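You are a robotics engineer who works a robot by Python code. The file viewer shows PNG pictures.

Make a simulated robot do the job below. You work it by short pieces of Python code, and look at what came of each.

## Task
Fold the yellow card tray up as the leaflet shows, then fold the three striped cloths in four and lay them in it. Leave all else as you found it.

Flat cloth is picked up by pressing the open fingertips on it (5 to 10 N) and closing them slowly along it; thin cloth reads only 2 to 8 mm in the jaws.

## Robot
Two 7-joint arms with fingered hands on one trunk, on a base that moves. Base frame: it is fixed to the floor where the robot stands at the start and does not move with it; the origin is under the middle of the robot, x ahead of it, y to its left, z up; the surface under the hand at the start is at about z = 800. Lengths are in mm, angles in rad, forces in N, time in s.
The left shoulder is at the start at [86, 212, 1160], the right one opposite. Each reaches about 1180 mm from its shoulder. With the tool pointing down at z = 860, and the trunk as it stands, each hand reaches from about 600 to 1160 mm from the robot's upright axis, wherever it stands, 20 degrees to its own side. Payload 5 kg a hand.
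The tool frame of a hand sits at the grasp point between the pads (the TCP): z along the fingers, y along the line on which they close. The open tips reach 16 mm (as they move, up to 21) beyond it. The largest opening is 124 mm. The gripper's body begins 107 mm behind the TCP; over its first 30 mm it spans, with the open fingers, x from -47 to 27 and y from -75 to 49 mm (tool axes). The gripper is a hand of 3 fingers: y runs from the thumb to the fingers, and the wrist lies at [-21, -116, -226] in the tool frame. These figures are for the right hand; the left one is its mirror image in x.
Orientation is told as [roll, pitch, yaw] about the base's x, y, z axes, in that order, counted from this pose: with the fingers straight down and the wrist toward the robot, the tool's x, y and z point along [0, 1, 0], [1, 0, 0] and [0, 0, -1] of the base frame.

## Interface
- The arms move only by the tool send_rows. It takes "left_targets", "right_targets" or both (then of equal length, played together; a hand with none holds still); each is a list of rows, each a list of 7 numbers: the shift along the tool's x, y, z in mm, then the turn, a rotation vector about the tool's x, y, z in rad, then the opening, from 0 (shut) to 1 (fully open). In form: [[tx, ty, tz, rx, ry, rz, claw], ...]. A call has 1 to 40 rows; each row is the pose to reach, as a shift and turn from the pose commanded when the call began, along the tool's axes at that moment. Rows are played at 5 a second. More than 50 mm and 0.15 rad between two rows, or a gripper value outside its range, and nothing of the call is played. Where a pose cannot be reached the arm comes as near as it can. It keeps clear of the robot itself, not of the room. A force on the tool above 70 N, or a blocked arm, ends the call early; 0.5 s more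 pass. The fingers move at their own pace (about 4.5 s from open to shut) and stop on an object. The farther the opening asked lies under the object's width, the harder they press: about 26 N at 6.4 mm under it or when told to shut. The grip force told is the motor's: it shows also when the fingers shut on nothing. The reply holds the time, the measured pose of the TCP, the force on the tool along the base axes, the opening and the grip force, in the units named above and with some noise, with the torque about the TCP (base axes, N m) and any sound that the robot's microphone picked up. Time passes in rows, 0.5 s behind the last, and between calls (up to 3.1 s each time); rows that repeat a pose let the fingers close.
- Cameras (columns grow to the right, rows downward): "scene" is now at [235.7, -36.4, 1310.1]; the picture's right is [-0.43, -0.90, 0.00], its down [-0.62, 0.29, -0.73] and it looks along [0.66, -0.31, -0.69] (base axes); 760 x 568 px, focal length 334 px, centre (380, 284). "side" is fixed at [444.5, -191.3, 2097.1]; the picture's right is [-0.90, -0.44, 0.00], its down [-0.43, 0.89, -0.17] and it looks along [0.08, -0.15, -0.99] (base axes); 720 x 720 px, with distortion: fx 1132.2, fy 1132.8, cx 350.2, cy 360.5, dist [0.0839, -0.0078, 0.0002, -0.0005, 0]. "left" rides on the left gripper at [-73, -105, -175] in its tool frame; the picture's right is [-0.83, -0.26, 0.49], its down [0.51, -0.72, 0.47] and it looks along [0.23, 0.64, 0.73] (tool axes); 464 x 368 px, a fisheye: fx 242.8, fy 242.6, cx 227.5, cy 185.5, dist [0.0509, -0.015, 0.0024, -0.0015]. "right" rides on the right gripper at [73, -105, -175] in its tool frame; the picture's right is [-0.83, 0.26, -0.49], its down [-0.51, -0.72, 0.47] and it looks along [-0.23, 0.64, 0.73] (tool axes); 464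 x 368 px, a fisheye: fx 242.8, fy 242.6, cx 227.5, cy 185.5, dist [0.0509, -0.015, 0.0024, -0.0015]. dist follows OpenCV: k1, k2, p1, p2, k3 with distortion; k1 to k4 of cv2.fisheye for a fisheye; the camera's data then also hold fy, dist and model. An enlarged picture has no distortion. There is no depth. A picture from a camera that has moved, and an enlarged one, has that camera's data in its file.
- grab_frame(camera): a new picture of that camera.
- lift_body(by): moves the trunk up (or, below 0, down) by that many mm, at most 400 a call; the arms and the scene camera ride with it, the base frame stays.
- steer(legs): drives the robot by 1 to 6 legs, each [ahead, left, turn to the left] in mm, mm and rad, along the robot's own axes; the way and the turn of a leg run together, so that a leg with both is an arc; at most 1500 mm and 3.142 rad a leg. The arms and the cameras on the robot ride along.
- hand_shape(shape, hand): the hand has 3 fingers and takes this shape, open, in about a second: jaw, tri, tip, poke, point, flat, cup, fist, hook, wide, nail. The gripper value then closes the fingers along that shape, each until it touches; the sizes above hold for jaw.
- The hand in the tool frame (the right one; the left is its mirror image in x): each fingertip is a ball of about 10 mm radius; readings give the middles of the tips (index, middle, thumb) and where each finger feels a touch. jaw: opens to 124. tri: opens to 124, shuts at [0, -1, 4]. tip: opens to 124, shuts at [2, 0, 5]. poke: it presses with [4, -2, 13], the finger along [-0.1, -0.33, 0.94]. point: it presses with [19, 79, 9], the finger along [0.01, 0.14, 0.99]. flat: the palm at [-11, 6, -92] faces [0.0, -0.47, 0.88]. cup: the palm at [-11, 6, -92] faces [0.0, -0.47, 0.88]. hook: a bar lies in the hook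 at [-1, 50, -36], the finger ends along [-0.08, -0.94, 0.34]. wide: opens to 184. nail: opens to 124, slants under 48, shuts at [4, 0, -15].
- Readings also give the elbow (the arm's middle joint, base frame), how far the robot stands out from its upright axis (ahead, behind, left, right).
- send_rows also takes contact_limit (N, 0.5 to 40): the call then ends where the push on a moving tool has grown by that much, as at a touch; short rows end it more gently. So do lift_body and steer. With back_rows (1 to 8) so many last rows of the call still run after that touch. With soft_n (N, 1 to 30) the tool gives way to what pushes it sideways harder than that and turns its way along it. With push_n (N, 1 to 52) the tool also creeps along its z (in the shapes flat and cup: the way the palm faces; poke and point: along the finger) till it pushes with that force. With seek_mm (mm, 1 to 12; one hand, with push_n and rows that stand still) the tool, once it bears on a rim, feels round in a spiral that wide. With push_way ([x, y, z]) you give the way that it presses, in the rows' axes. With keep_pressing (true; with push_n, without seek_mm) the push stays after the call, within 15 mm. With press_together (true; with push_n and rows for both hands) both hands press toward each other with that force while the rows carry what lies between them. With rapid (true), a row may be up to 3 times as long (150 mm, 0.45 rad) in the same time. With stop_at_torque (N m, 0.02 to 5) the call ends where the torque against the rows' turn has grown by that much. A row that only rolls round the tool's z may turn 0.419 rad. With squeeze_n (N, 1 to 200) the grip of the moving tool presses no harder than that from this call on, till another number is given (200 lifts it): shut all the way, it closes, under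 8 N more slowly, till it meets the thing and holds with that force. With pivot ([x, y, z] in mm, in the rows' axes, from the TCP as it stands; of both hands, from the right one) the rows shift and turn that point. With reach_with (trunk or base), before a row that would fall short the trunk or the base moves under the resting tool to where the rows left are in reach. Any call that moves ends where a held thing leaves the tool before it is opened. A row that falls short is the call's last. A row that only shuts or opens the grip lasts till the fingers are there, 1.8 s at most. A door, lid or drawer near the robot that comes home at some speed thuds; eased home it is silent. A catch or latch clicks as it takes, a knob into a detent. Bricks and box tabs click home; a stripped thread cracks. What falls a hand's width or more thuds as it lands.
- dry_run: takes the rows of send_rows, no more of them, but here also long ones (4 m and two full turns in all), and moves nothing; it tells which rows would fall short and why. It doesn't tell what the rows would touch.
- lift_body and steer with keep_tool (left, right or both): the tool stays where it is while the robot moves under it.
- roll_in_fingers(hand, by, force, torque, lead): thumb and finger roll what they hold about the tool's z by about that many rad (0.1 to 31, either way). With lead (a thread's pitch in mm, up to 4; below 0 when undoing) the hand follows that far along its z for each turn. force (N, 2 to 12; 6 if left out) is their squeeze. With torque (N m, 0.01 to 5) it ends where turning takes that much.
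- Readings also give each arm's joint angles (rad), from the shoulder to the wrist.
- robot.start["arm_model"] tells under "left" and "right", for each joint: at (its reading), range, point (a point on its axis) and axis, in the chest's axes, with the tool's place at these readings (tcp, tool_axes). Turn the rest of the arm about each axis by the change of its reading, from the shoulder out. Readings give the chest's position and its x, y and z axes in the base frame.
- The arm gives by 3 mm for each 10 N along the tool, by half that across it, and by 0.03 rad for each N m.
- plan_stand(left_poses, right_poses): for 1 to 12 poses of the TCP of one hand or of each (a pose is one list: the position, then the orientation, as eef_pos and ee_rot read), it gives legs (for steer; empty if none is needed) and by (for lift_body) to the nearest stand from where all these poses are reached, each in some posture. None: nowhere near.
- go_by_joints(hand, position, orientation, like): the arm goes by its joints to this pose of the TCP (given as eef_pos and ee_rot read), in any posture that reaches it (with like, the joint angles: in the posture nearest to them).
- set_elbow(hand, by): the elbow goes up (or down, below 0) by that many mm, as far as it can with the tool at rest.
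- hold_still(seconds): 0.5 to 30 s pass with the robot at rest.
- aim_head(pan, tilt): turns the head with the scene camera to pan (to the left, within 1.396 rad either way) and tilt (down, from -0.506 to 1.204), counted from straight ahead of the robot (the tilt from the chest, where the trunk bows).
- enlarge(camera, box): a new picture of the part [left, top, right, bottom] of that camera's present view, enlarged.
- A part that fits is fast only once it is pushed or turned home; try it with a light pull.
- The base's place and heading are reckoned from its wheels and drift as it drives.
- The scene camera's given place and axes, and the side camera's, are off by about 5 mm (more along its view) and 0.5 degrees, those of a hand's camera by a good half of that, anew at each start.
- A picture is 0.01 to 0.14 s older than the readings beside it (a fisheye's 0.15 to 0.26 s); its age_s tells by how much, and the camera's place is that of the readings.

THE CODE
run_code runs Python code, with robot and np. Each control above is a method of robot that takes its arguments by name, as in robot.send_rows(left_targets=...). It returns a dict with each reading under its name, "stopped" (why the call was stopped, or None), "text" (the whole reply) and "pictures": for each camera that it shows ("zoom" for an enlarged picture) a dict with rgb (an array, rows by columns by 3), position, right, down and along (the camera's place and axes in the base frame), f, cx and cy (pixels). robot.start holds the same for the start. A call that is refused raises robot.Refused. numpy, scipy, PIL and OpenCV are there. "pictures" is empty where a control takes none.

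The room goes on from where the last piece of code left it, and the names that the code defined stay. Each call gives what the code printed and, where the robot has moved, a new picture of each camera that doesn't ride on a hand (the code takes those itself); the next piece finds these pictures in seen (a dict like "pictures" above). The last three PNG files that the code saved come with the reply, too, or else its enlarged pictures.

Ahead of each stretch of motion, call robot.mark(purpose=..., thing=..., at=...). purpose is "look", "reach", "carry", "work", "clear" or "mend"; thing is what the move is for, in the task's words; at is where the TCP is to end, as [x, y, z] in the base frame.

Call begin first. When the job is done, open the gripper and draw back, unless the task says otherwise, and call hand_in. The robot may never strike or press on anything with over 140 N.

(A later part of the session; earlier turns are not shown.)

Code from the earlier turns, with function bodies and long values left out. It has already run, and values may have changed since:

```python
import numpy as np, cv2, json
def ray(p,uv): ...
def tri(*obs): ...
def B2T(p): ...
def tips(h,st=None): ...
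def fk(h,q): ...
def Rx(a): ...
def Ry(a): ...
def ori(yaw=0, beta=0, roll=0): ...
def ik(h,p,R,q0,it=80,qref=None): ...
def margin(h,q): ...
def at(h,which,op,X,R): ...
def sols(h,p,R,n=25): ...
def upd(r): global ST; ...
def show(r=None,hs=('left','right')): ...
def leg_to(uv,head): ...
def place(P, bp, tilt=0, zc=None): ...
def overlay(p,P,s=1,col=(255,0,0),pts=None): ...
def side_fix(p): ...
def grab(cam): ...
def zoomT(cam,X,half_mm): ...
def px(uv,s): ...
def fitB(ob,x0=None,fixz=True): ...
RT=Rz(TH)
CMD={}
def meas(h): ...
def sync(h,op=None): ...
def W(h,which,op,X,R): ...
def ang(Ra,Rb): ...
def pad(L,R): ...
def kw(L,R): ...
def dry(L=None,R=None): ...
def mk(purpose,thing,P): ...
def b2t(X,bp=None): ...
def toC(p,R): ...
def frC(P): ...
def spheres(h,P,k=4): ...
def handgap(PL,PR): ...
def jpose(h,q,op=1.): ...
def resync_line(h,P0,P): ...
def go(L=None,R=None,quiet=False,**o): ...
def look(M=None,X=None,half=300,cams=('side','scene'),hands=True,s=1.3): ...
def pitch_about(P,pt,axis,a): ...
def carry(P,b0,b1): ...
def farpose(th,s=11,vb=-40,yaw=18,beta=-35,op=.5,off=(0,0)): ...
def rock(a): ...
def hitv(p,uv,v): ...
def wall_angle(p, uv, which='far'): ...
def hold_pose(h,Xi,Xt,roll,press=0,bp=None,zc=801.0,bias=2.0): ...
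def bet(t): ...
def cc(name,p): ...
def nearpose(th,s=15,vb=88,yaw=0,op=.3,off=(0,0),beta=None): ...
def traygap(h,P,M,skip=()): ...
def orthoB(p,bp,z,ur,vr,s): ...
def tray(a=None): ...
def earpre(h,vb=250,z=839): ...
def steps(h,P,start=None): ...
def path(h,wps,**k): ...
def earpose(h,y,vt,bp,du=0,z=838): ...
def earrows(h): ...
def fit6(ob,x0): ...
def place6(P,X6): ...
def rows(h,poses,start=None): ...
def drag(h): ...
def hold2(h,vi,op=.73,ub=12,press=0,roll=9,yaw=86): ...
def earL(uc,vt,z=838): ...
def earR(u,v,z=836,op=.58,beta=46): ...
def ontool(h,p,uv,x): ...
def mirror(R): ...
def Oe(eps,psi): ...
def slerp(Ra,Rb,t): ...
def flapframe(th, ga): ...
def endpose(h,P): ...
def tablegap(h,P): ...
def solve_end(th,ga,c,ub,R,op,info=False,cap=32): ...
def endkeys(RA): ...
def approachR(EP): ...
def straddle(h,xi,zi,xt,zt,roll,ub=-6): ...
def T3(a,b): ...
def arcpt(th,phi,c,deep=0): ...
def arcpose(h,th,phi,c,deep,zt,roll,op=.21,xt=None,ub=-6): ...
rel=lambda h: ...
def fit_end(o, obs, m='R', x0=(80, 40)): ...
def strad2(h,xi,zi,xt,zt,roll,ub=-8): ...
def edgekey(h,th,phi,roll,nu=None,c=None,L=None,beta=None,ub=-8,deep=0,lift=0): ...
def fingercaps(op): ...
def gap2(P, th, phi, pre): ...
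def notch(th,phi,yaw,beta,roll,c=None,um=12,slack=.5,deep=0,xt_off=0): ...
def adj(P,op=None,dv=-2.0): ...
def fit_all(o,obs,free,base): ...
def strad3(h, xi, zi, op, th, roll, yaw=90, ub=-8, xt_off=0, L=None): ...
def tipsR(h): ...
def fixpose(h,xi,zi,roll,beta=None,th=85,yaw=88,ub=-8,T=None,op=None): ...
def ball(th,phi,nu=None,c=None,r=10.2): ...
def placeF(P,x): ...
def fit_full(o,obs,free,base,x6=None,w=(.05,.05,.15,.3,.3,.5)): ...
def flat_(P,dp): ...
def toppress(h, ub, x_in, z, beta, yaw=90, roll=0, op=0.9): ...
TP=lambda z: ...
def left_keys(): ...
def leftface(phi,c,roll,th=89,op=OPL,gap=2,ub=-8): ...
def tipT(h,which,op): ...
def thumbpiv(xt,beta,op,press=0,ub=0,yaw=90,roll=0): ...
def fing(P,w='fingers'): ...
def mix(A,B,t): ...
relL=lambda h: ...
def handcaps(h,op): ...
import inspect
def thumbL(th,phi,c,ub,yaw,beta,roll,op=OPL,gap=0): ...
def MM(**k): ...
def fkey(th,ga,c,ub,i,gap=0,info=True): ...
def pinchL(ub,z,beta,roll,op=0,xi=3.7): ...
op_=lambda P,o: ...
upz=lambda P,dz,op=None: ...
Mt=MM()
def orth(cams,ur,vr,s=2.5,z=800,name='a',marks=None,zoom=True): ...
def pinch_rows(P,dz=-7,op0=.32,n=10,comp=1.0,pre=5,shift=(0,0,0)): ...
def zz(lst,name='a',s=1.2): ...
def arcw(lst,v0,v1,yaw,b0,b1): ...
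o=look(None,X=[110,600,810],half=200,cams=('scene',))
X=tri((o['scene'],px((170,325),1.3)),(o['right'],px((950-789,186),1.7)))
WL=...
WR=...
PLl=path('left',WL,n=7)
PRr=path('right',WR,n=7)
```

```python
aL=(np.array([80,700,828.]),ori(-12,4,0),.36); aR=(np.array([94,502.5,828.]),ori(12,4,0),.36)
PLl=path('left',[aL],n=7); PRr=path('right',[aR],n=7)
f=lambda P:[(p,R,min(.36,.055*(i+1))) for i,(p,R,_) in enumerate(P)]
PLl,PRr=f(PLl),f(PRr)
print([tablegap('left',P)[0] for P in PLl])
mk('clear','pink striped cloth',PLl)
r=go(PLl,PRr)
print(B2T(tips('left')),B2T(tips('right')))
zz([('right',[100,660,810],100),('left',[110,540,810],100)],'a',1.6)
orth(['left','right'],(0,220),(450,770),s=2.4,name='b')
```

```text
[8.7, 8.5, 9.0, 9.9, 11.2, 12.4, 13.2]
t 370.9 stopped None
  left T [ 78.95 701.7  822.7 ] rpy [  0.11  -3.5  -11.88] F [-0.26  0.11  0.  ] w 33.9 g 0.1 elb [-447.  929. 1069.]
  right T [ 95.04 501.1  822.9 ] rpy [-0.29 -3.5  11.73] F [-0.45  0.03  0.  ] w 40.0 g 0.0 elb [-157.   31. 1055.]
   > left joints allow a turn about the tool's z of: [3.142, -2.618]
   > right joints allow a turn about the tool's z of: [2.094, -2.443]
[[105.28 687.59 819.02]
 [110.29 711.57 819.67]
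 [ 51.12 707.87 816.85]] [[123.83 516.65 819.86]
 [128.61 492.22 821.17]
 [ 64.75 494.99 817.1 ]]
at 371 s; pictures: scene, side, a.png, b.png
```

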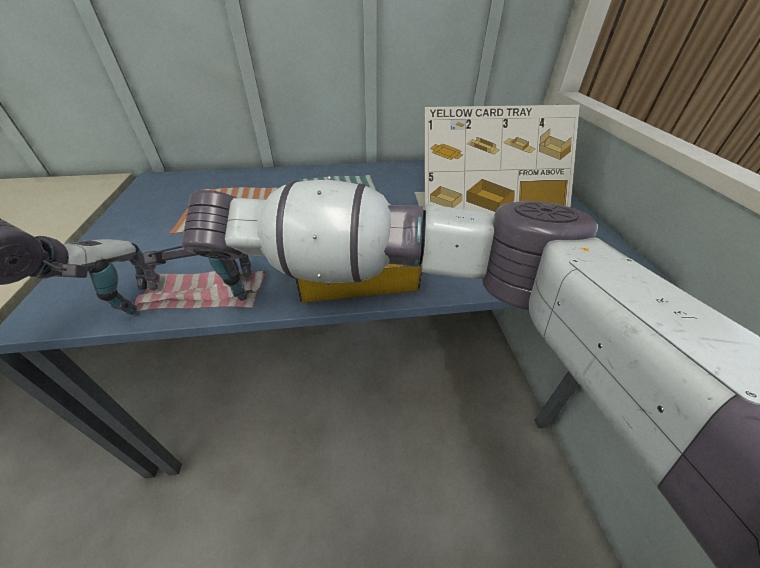

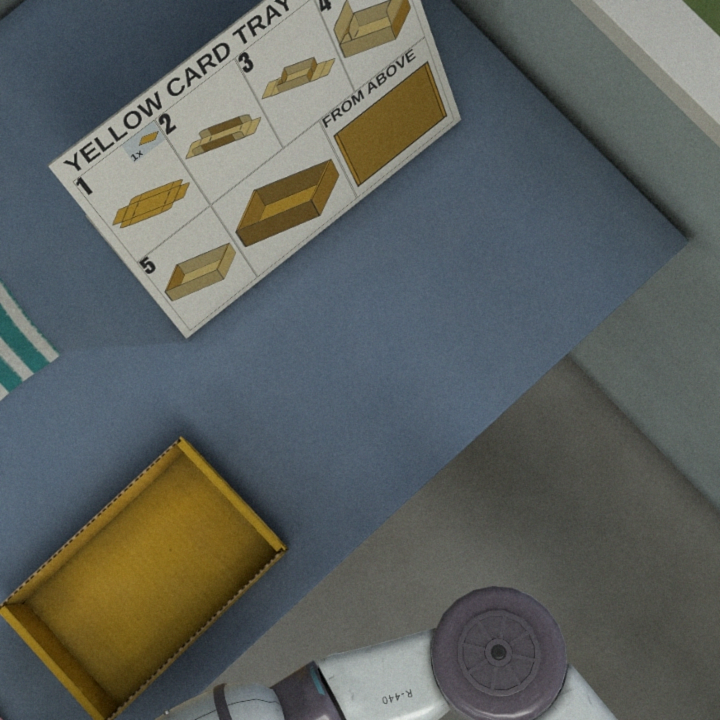

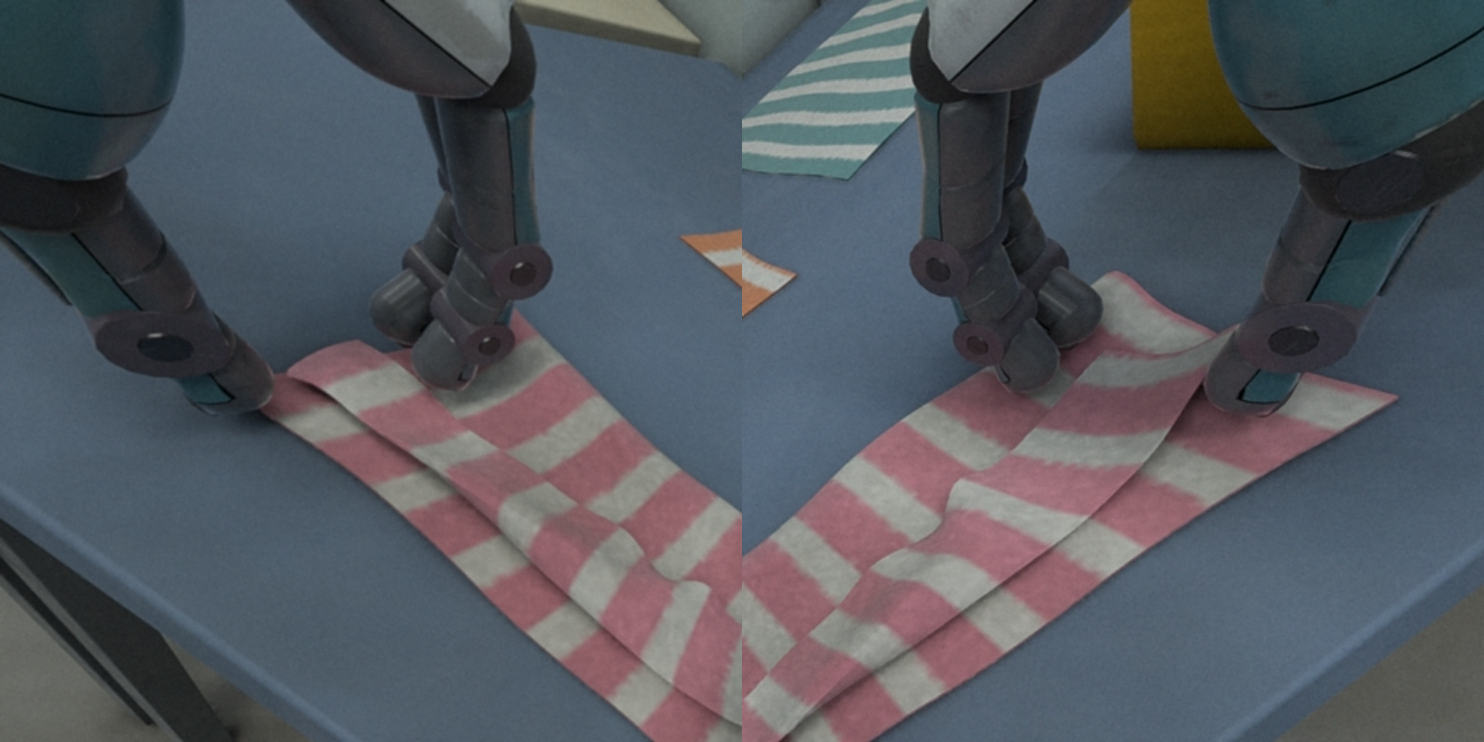

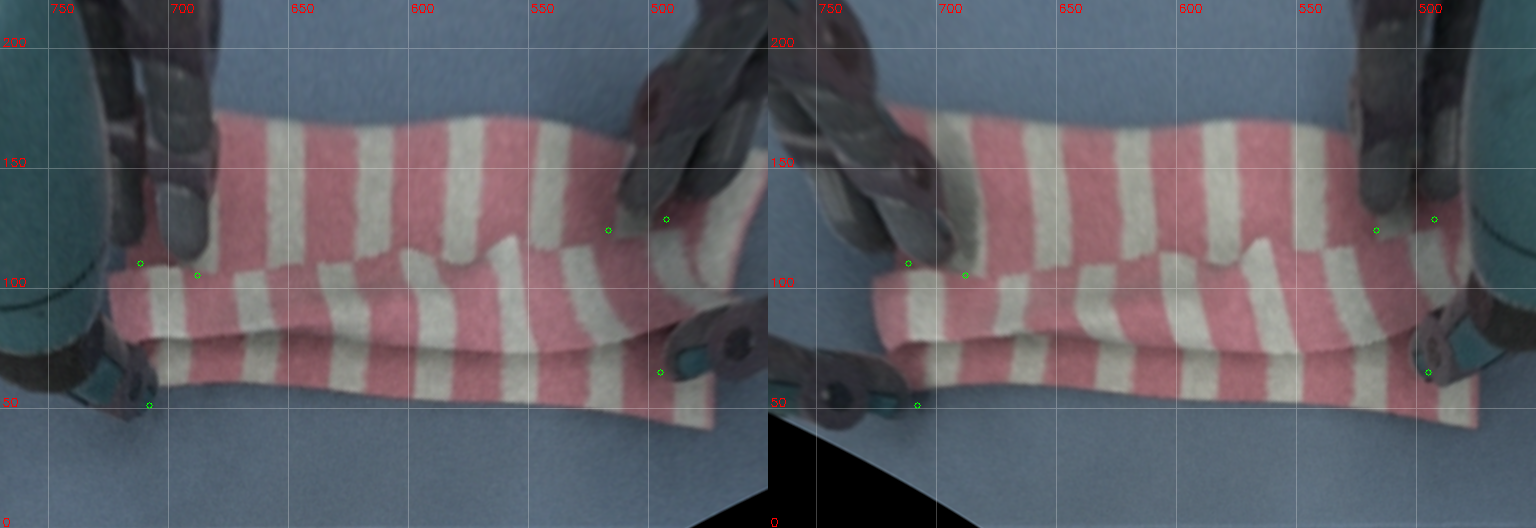

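```python
zz([('right',[90,690,808],45),('left',[100,530,808],50)],'a',1.6)
zz([('scene',[95,660,808],60)],'b',1.3)
zz([('right',[90,600,808],55),('left',[95,610,808],55)],'c',1.6)
```

```text
at 371 s; pictures: a.png, b.png, c.png
```

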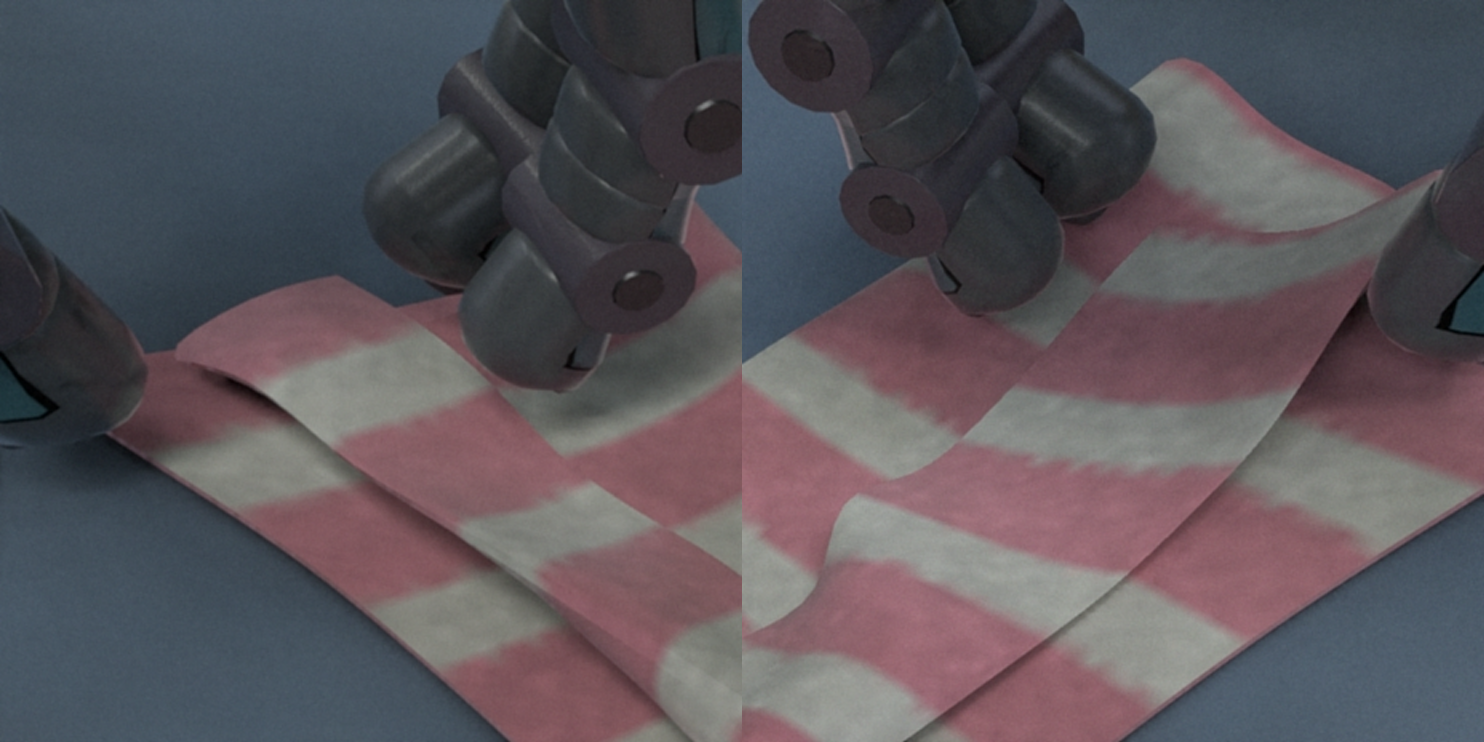

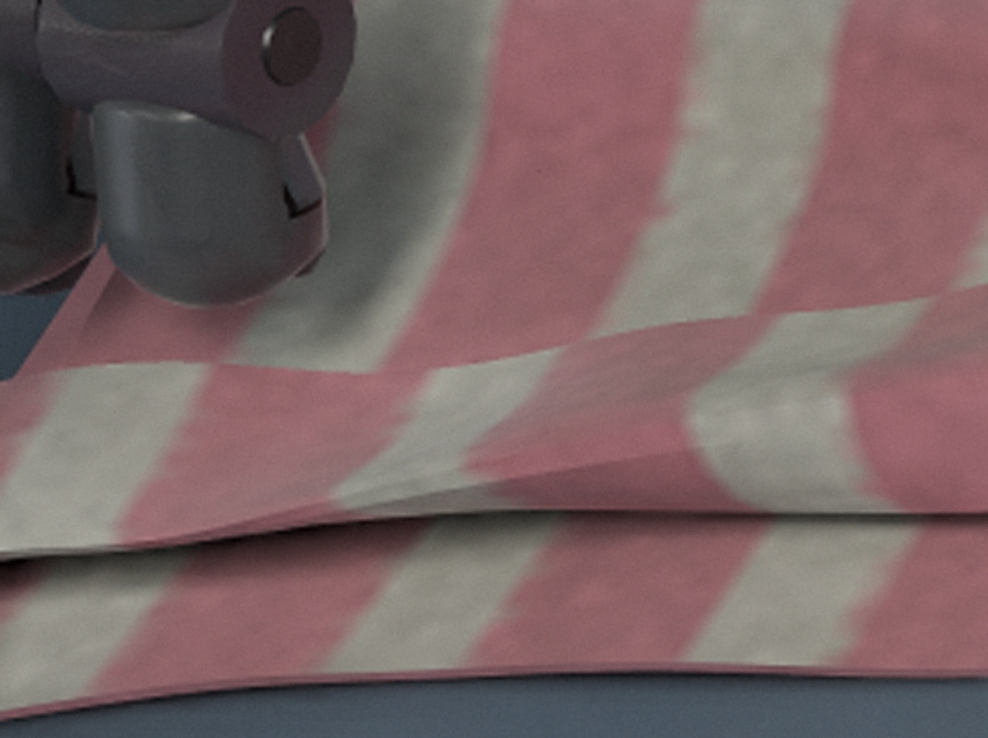

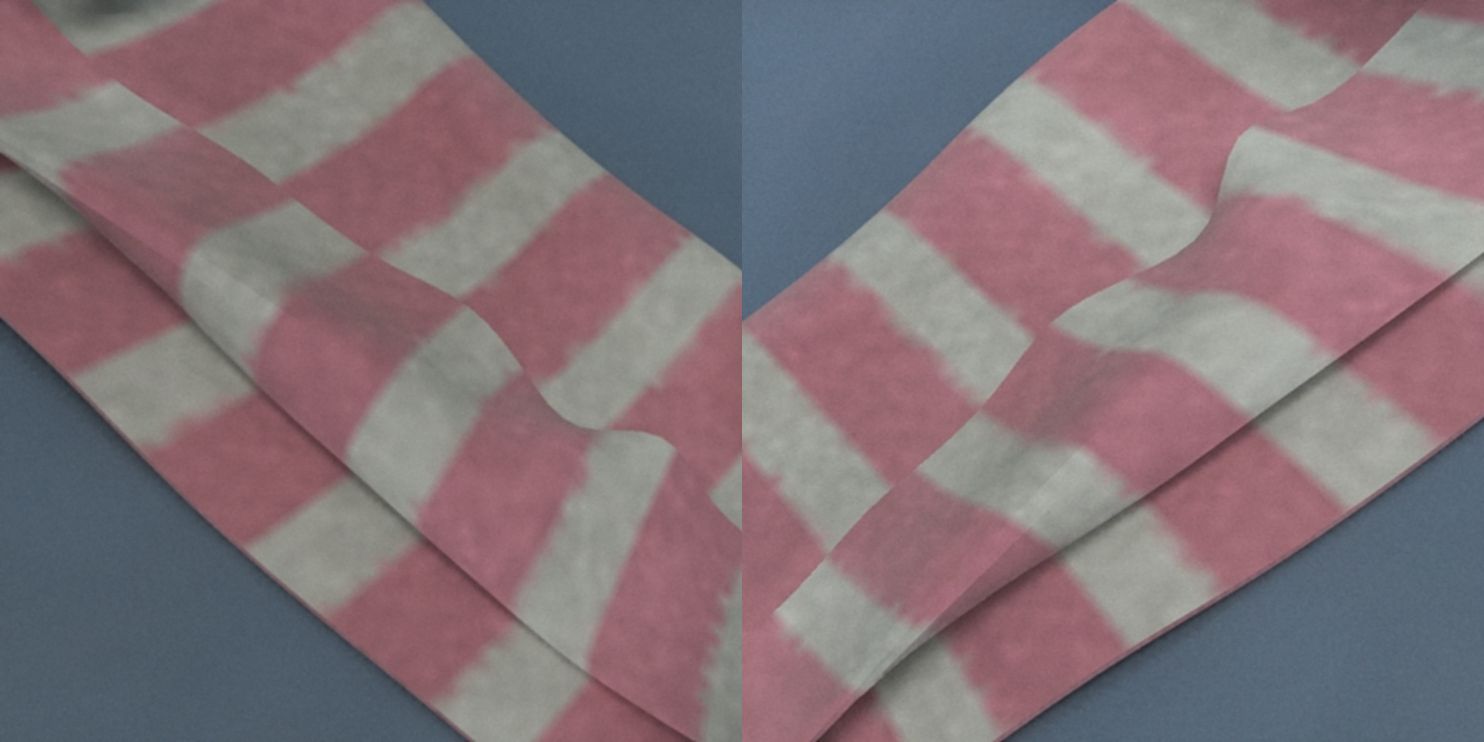

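```python
orth(['scene'],(0,220),(450,770),s=2.4,name='a',z=806)
orth(['left','right'],(0,220),(450,770),s=2.4,name='b',z=806)
```

```text
at 371 s; pictures: a.png, b.png
```

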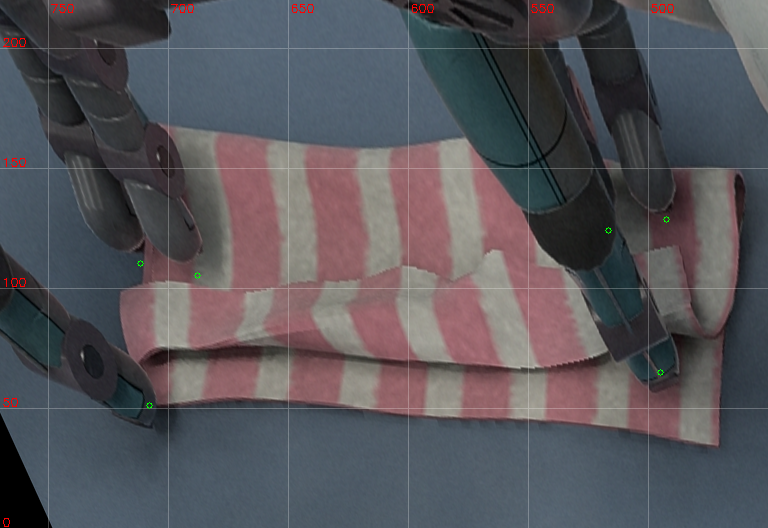

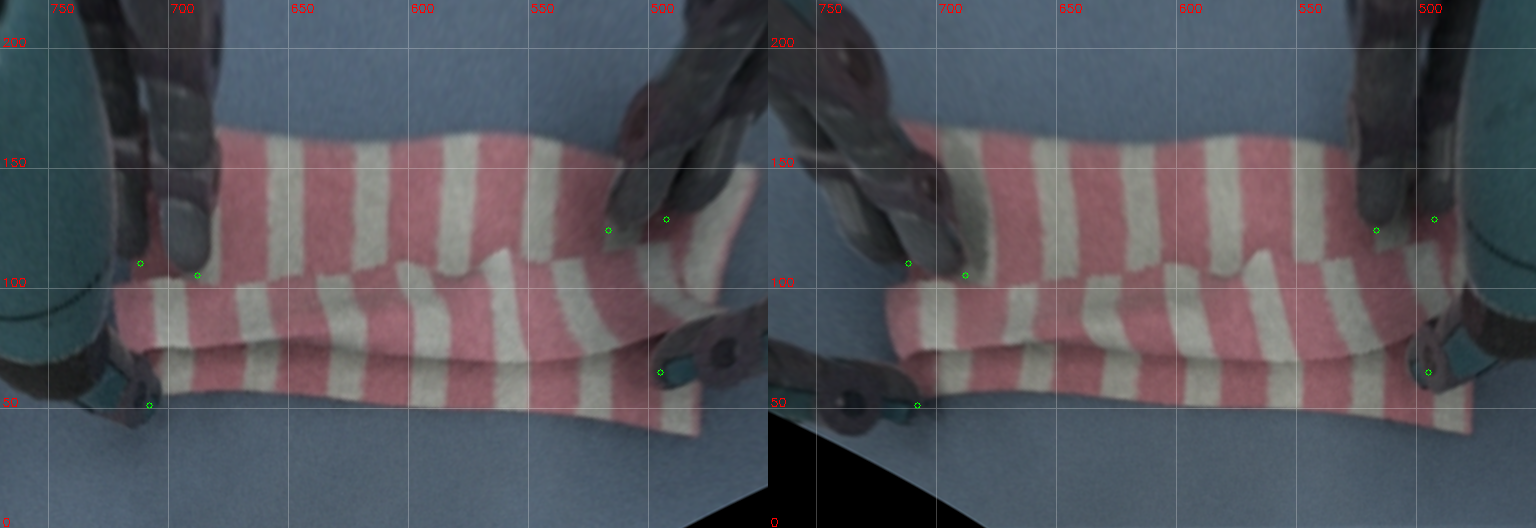

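```python
bL=(np.array([150,686,826.]),ori(-12,-2,0),.26); bR=(np.array([137,503,826.]),ori(6,-2,0),.26)
sync('left',.3); sync('right',.33)
PLl=path('left',[(np.array([92,699,841.]),ori(-12,2,0),.3),(np.array([138,689,841.]),bL[1],.26),bL],n=8)
PRr=path('right',[(np.array([100,501,841.]),ori(11,2,0),.3),(np.array([131,503,841.]),bR[1],.26),bR],n=8)
print(handgap(bL,bR))
mk('mend','pink striped cloth: take it at the fold to let the hem drop open',PLl)
r=go(PLl,PRr,quiet=True)
PLl=pinch_rows(CMD['left'],dz=-6,op0=.26,n=8,comp=.8,pre=4); PRr=pinch_rows(CMD['right'],dz=-6,op0=.26,n=8,comp=.8,pre=4)
r=go(PLl,PRr,push_n=7)
pl=meas('left')[0]; pr=meas('right')[0]
zz([('right',pl,70),('left',pr,70)],'a',1.6)
orth(['left','right'],(0,220),(450,770),s=2.4,name='b',z=804)
```

```text
(np.float64(16.3), 'cam', 'cam')
t 376.6 stopped None
  left T [139.27 687.78 814.  ] rpy [  0.11   1.43 -11.99] F [ 1.57 -2.16  7.9 ] w 10.1 g 26.2 elb [-377.  889. 1049.]
  right T [124.45 502.78 814.1 ] rpy [0.34 1.6  6.  ] F [0.92 3.44 7.3 ] w 4.9 g 25.8 elb [-157.   63. 1053.]
   > right_touch: [[13.4, 12.2, 16.2], -, -]
   > left joints allow a turn about the tool's z of: [2.269, -1.571]
   > right joints allow a turn about the tool's z of: [1.396, -2.094]
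at 377 s; pictures: scene, side, a.png, b.png
```

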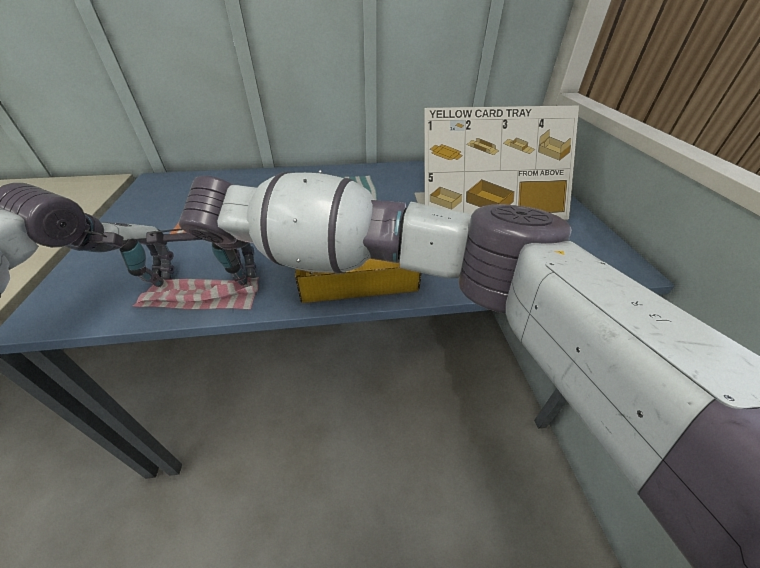

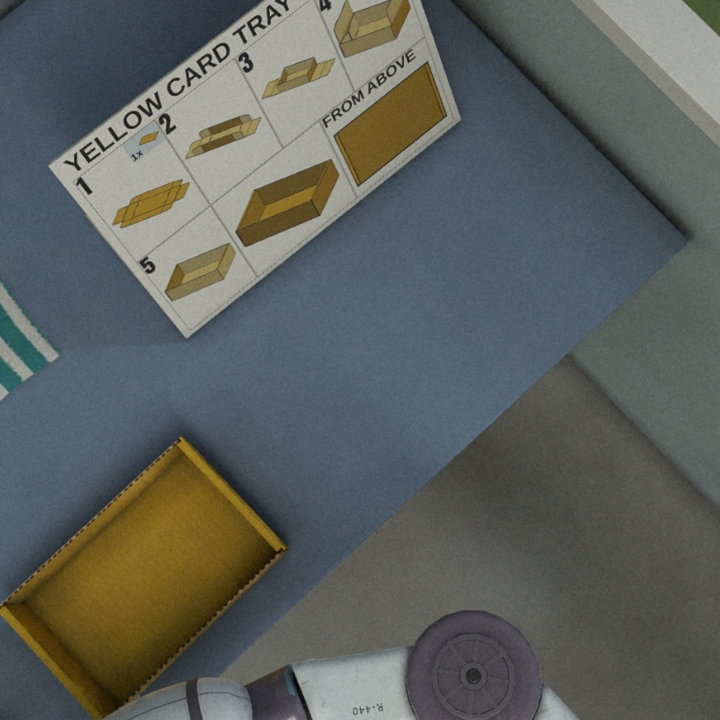

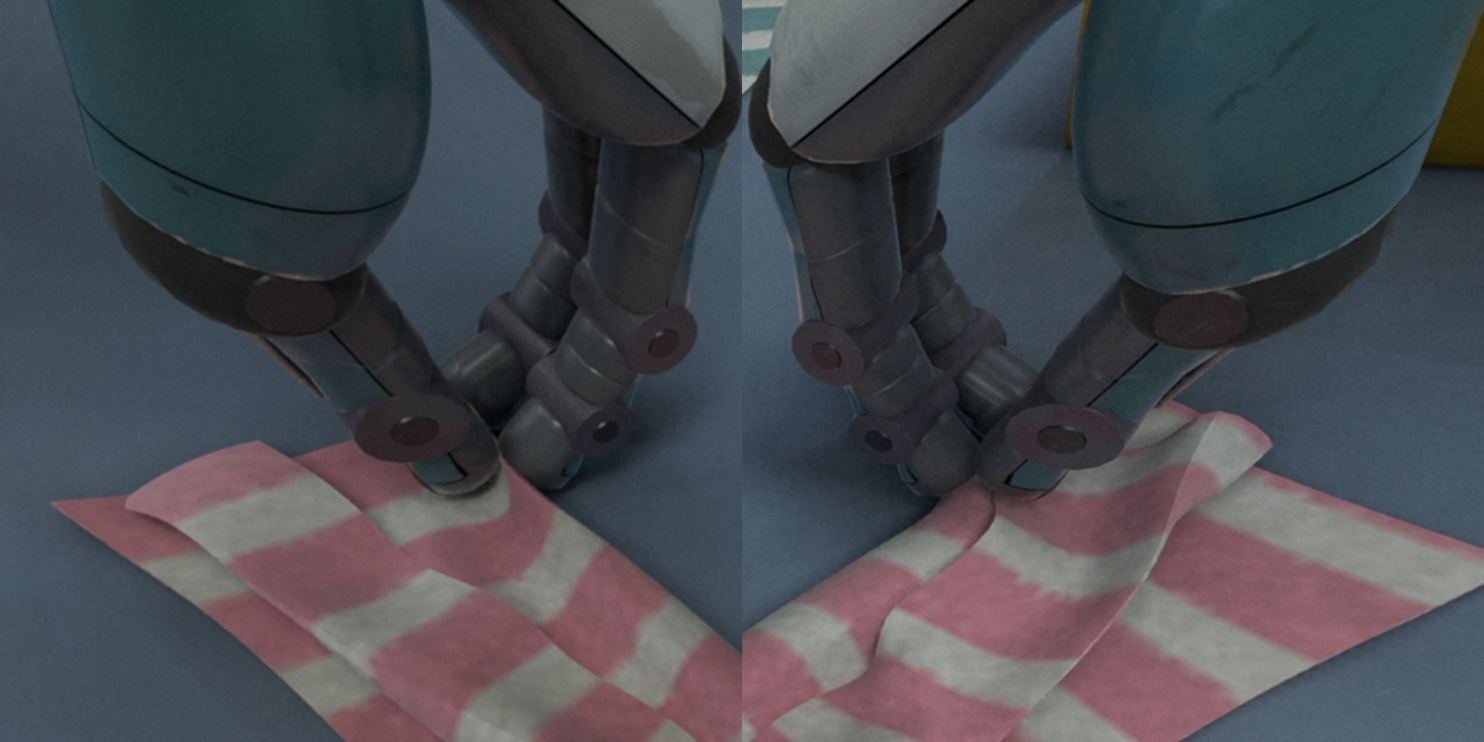

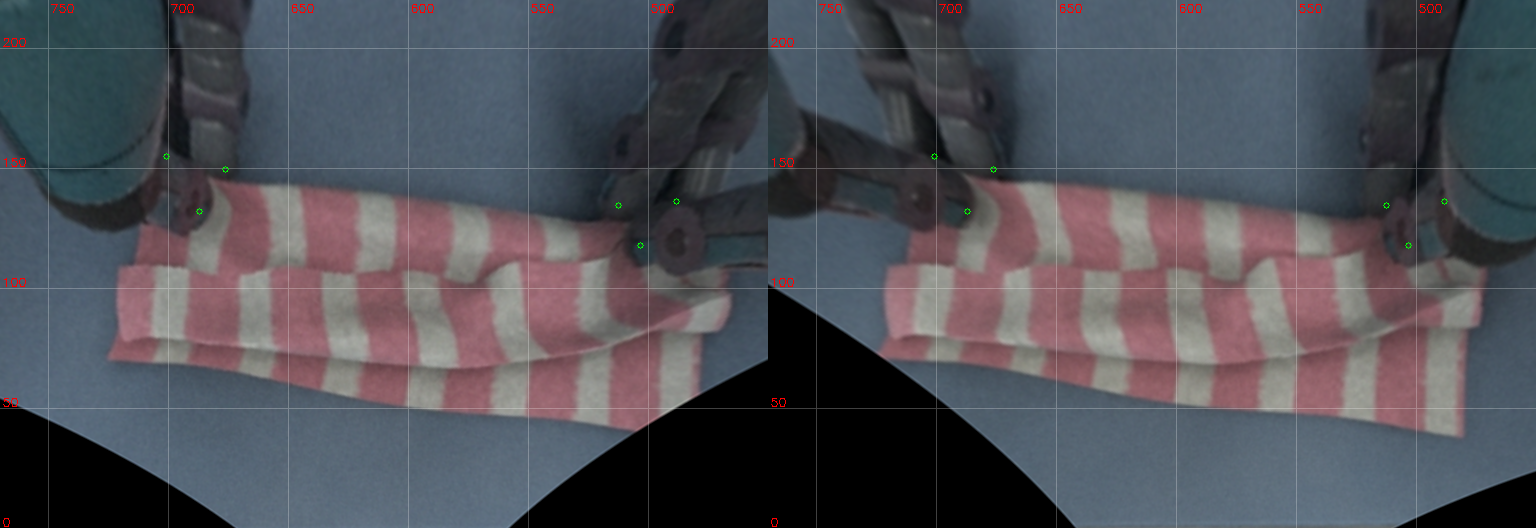

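```python
CMD['left']=op_(CMD['left'],0); CMD['right']=op_(CMD['right'],0)
pl,Rl,_=CMD['left']; pr,Rr,_=CMD['right']
WL=[(pl+[-4,-1,25],Rl,0),(np.array([110,686.5,895.]),ori(-13,0,0),0),(np.array([92,686.5,945.]),ori(-14,0,0),0)]
WR=[(pr+[-4,1,25],Rr,0),(np.array([100,504.5,895.]),ori(9,0,0),0),(np.array([85,504.5,945.]),ori(11,0,0),0)]
PLl=path('left',WL,n=9); PRr=path('right',WR,n=9)
print(min(handgap(a,b)[0] for a,b in zip(PLl,PRr)))
mk('mend','pink striped cloth: lift it to let the hem drop open',PLl)
r=go(PLl,PRr)
o=look(None,X=[90,600,880],half=220,cams=('scene',))
```

```text
17.8
t 379.1 stopped None
  left T [ 92.6  687.31 940.4 ] rpy [ -0.11   0.57 -13.65] F [-0.38 -1.14 -0.3 ] w 9.6 g 25.7 elb [-409.  917. 1095.]
  right T [ 86.55 504.43 940.6 ] rpy [-0.52  0.29 11.04] F [-0.5   0.66 -0.2 ] w 4.9 g 26.1 elb [-148.   42. 1116.]
   > left joints allow a turn about the tool's z of: [2.967, -2.793]
   > right joints allow a turn about the tool's z of: [1.92, -2.443]
at 381 s; pictures: scene, side, a.png, c.png
```

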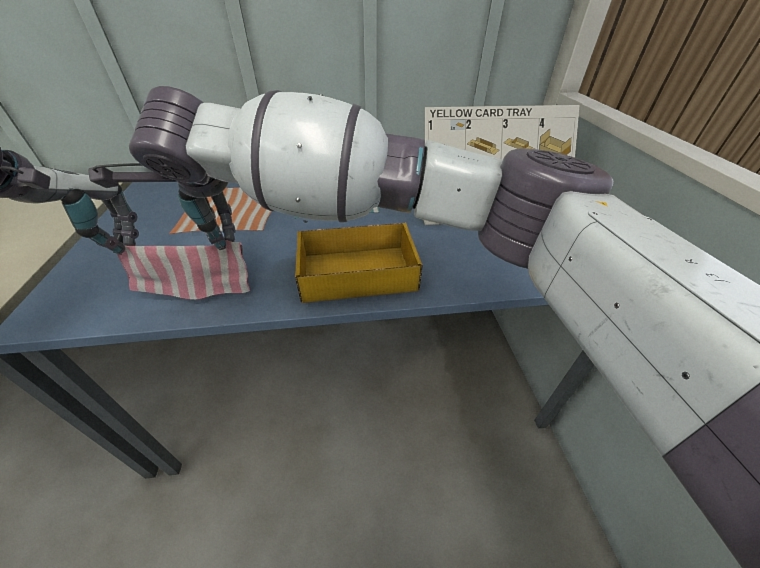

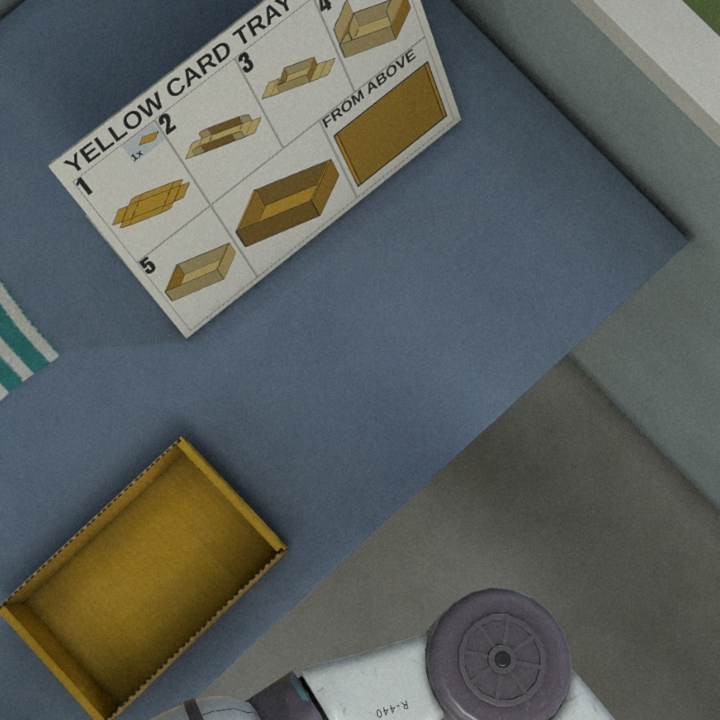

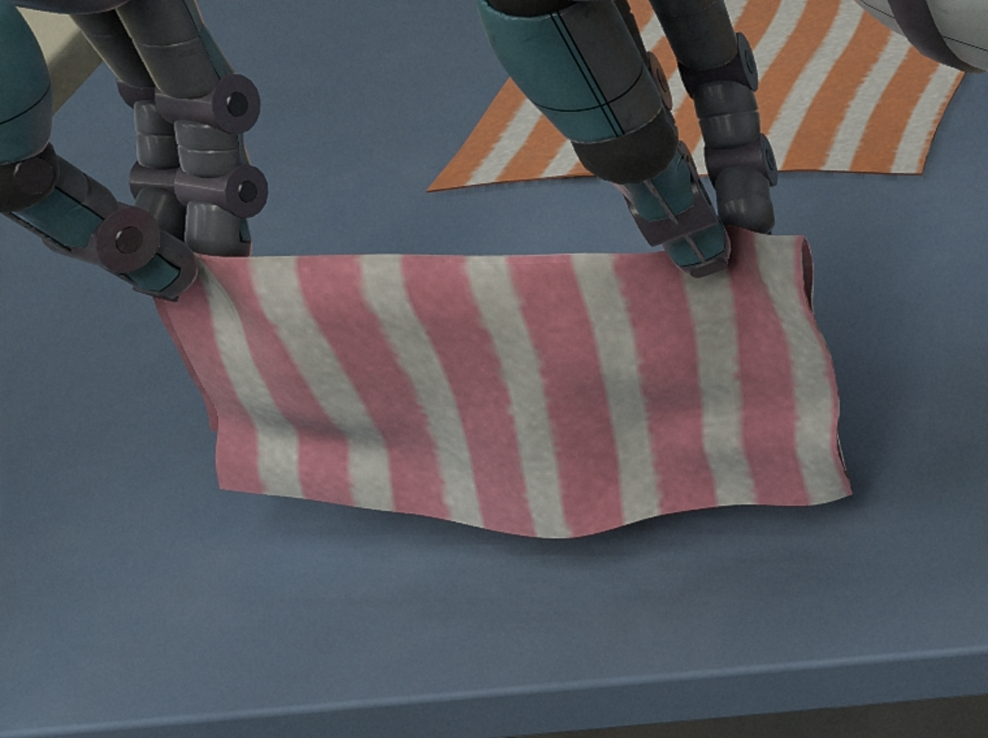

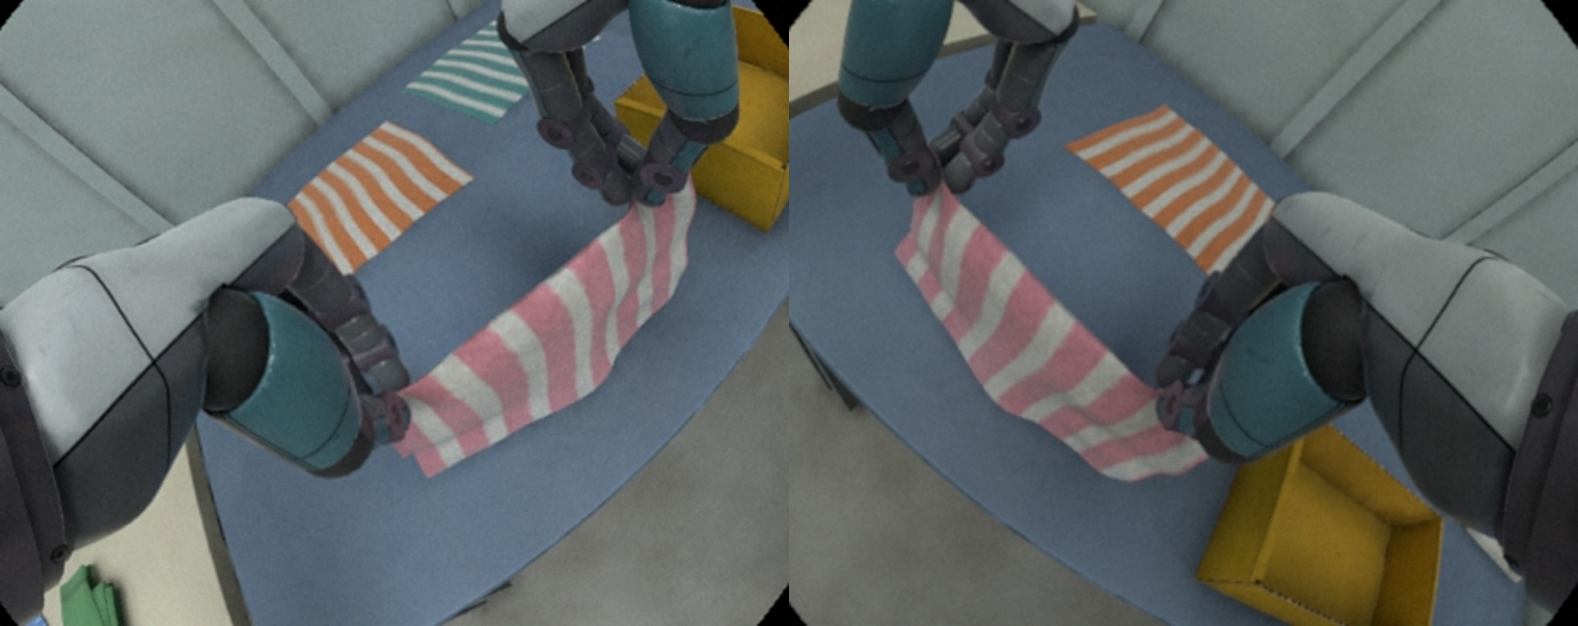

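```python
zz([('scene',[90,700,875],85),('scene',[85,480,875],85)],'a',1.0)
zz([('left',[90,700,860],90),('right',[90,700,860],90)],'b',1.5)
zz([('left',[85,480,860],90),('right',[85,480,860],90)],'c',1.5)
ps=o['scene']
def hitu(p,uv,u):
    d=ray(p,uv)[0]@RT; c=B2T(p['position']); c=np.ravel(c); return c+d*(u-c[0])/d[0]
for q in[(220,488),(212,428),(852,493),(846,470),(808,237),(155,297),(555,538)]: print(q,hitu(ps,px(q,1.3),86))
```

```text
(220, 488) [ 86.   718.89 833.85]
(212, 428) [ 86.   707.35 864.33]
(852, 493) [ 86.   484.78 805.46]
(846, 470) [ 86.   483.9  818.51]
(808, 237) [ 86.   468.17 934.28]
(155, 297) [ 86.  697.1 926.3]
(555, 538) [ 86.   607.51 793.  ]
at 381 s; pictures: a.png, b.png, c.png
```

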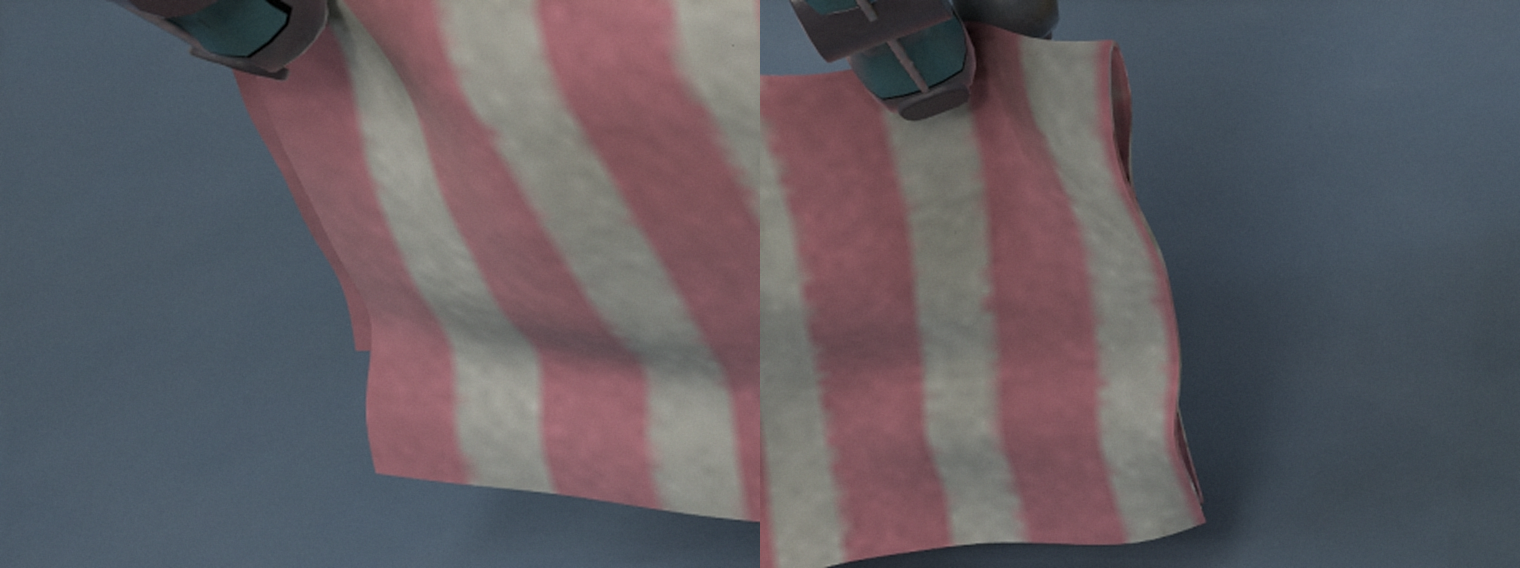

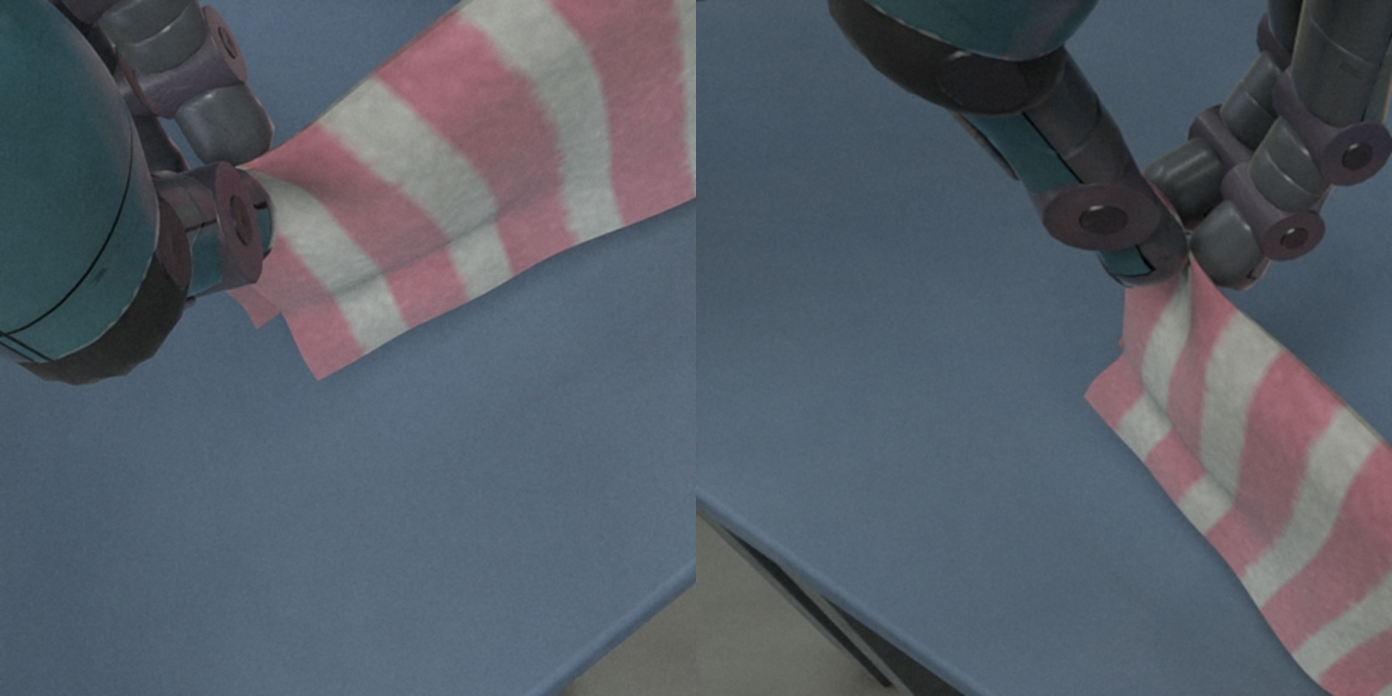

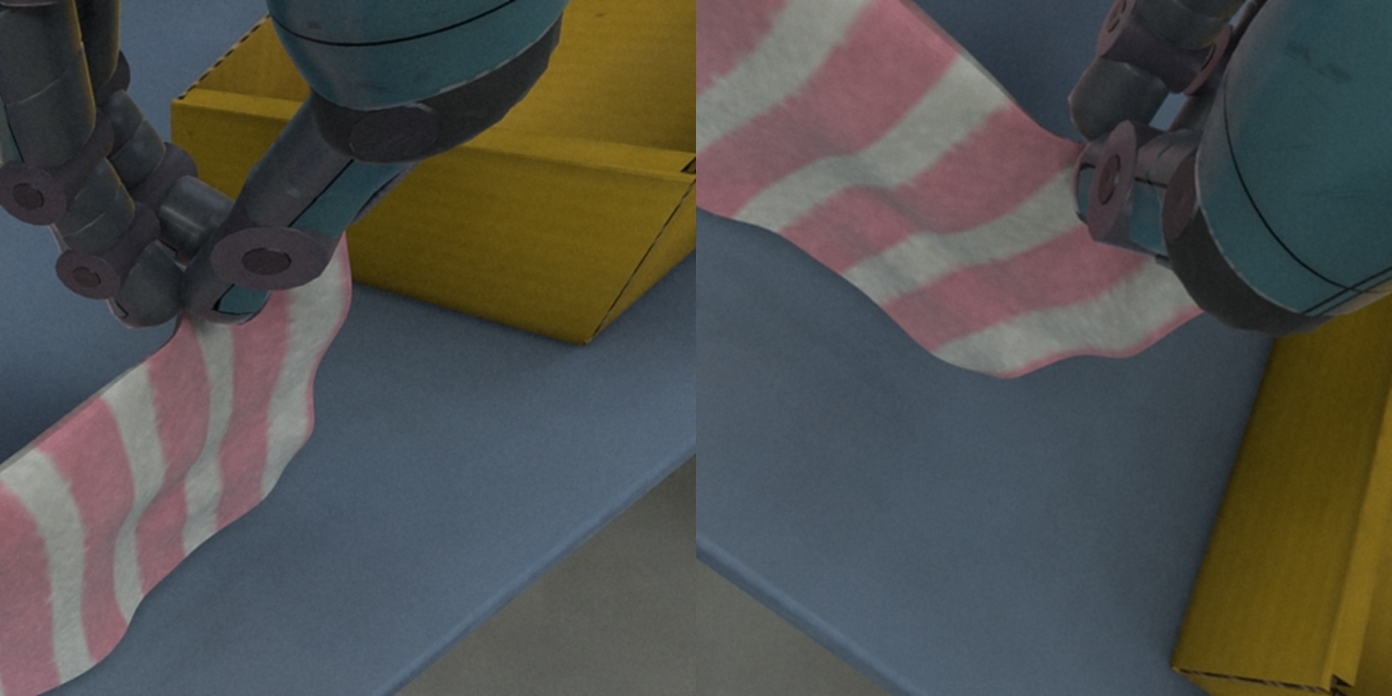

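```python
WL=[(np.array([104,686.5,918.]),ori(-14,0,0),0),(np.array([150,686.5,872.]),ori(-14,-2,0),0),(np.array([186,686.5,843.]),ori(-14,-4,0),0),(np.array([183,686.5,832.]),ori(-14,-4,0),0),(np.array([172,686.5,826.]),ori(-14,-4,0),0)]
WR=[(np.array([100,504.5,922.]),ori(11,0,0),0),(np.array([152,504.5,872.]),ori(11,-4,0),0),(np.array([194,504.5,842.]),ori(11,-9,0),0),(np.array([201,504.5,832.]),ori(11,-11,0),0),(np.array([200,504.5,826.]),ori(11,-12,0),0)]
PLl=path('left',WL,n=13); PRr=path('right',WR,n=13)
r=robot.dry_run(**kw(PLl,PRr)); print(r['text'][:80], min(handgap(a,b)[0] for a,b in zip(PLl,PRr)))
eL,eR=PLl[-1],PRr[-1]
PLl+=[op_(eL,.08),op_(eL,.16),upz(eL,2,.22),upz(eL,12,.26),upz(eL,30,.3),upz(eL,45,.32)]
PRr+=[op_(eR,.08),op_(eR,.16),upz(eR,3,.22),upz(eR,13,.26),upz(eR,30,.3),upz(eR,45,.32)]
mk('work','pink striped cloth, first fold',PLl[:13])
r=go(PLl,PRr)
o=look(None,X=[140,600,810],half=200,cams=('scene',))
orth(['left','right'],(30,260),(450,770),s=2.4,name='b',z=804)
```

```text
every row is in reach
left fingertips at the last pose, as now bent (base frame) 26.7
t 385.8 stopped None
  left T [171.38 687.69 866.1 ] rpy [  0.     4.58 -13.88] F [-0.22  0.01  0.1 ] w 39.7 g 0.1 elb [-338.  865. 1062.]
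  right T [200.43 503.6  866.9 ] rpy [-0.29 12.38 11.21] F [-0.41 -0.07 -0.5 ] w 39.7 g 0.1 elb [-152.  139. 1109.]
   > left joints allow a turn about the tool's z of: [1.571, -1.047]
   > right joints allow a turn about the tool's z of: [0.873, -1.047]
at 386 s; pictures: scene, side, a.png, c.png, b.png
```

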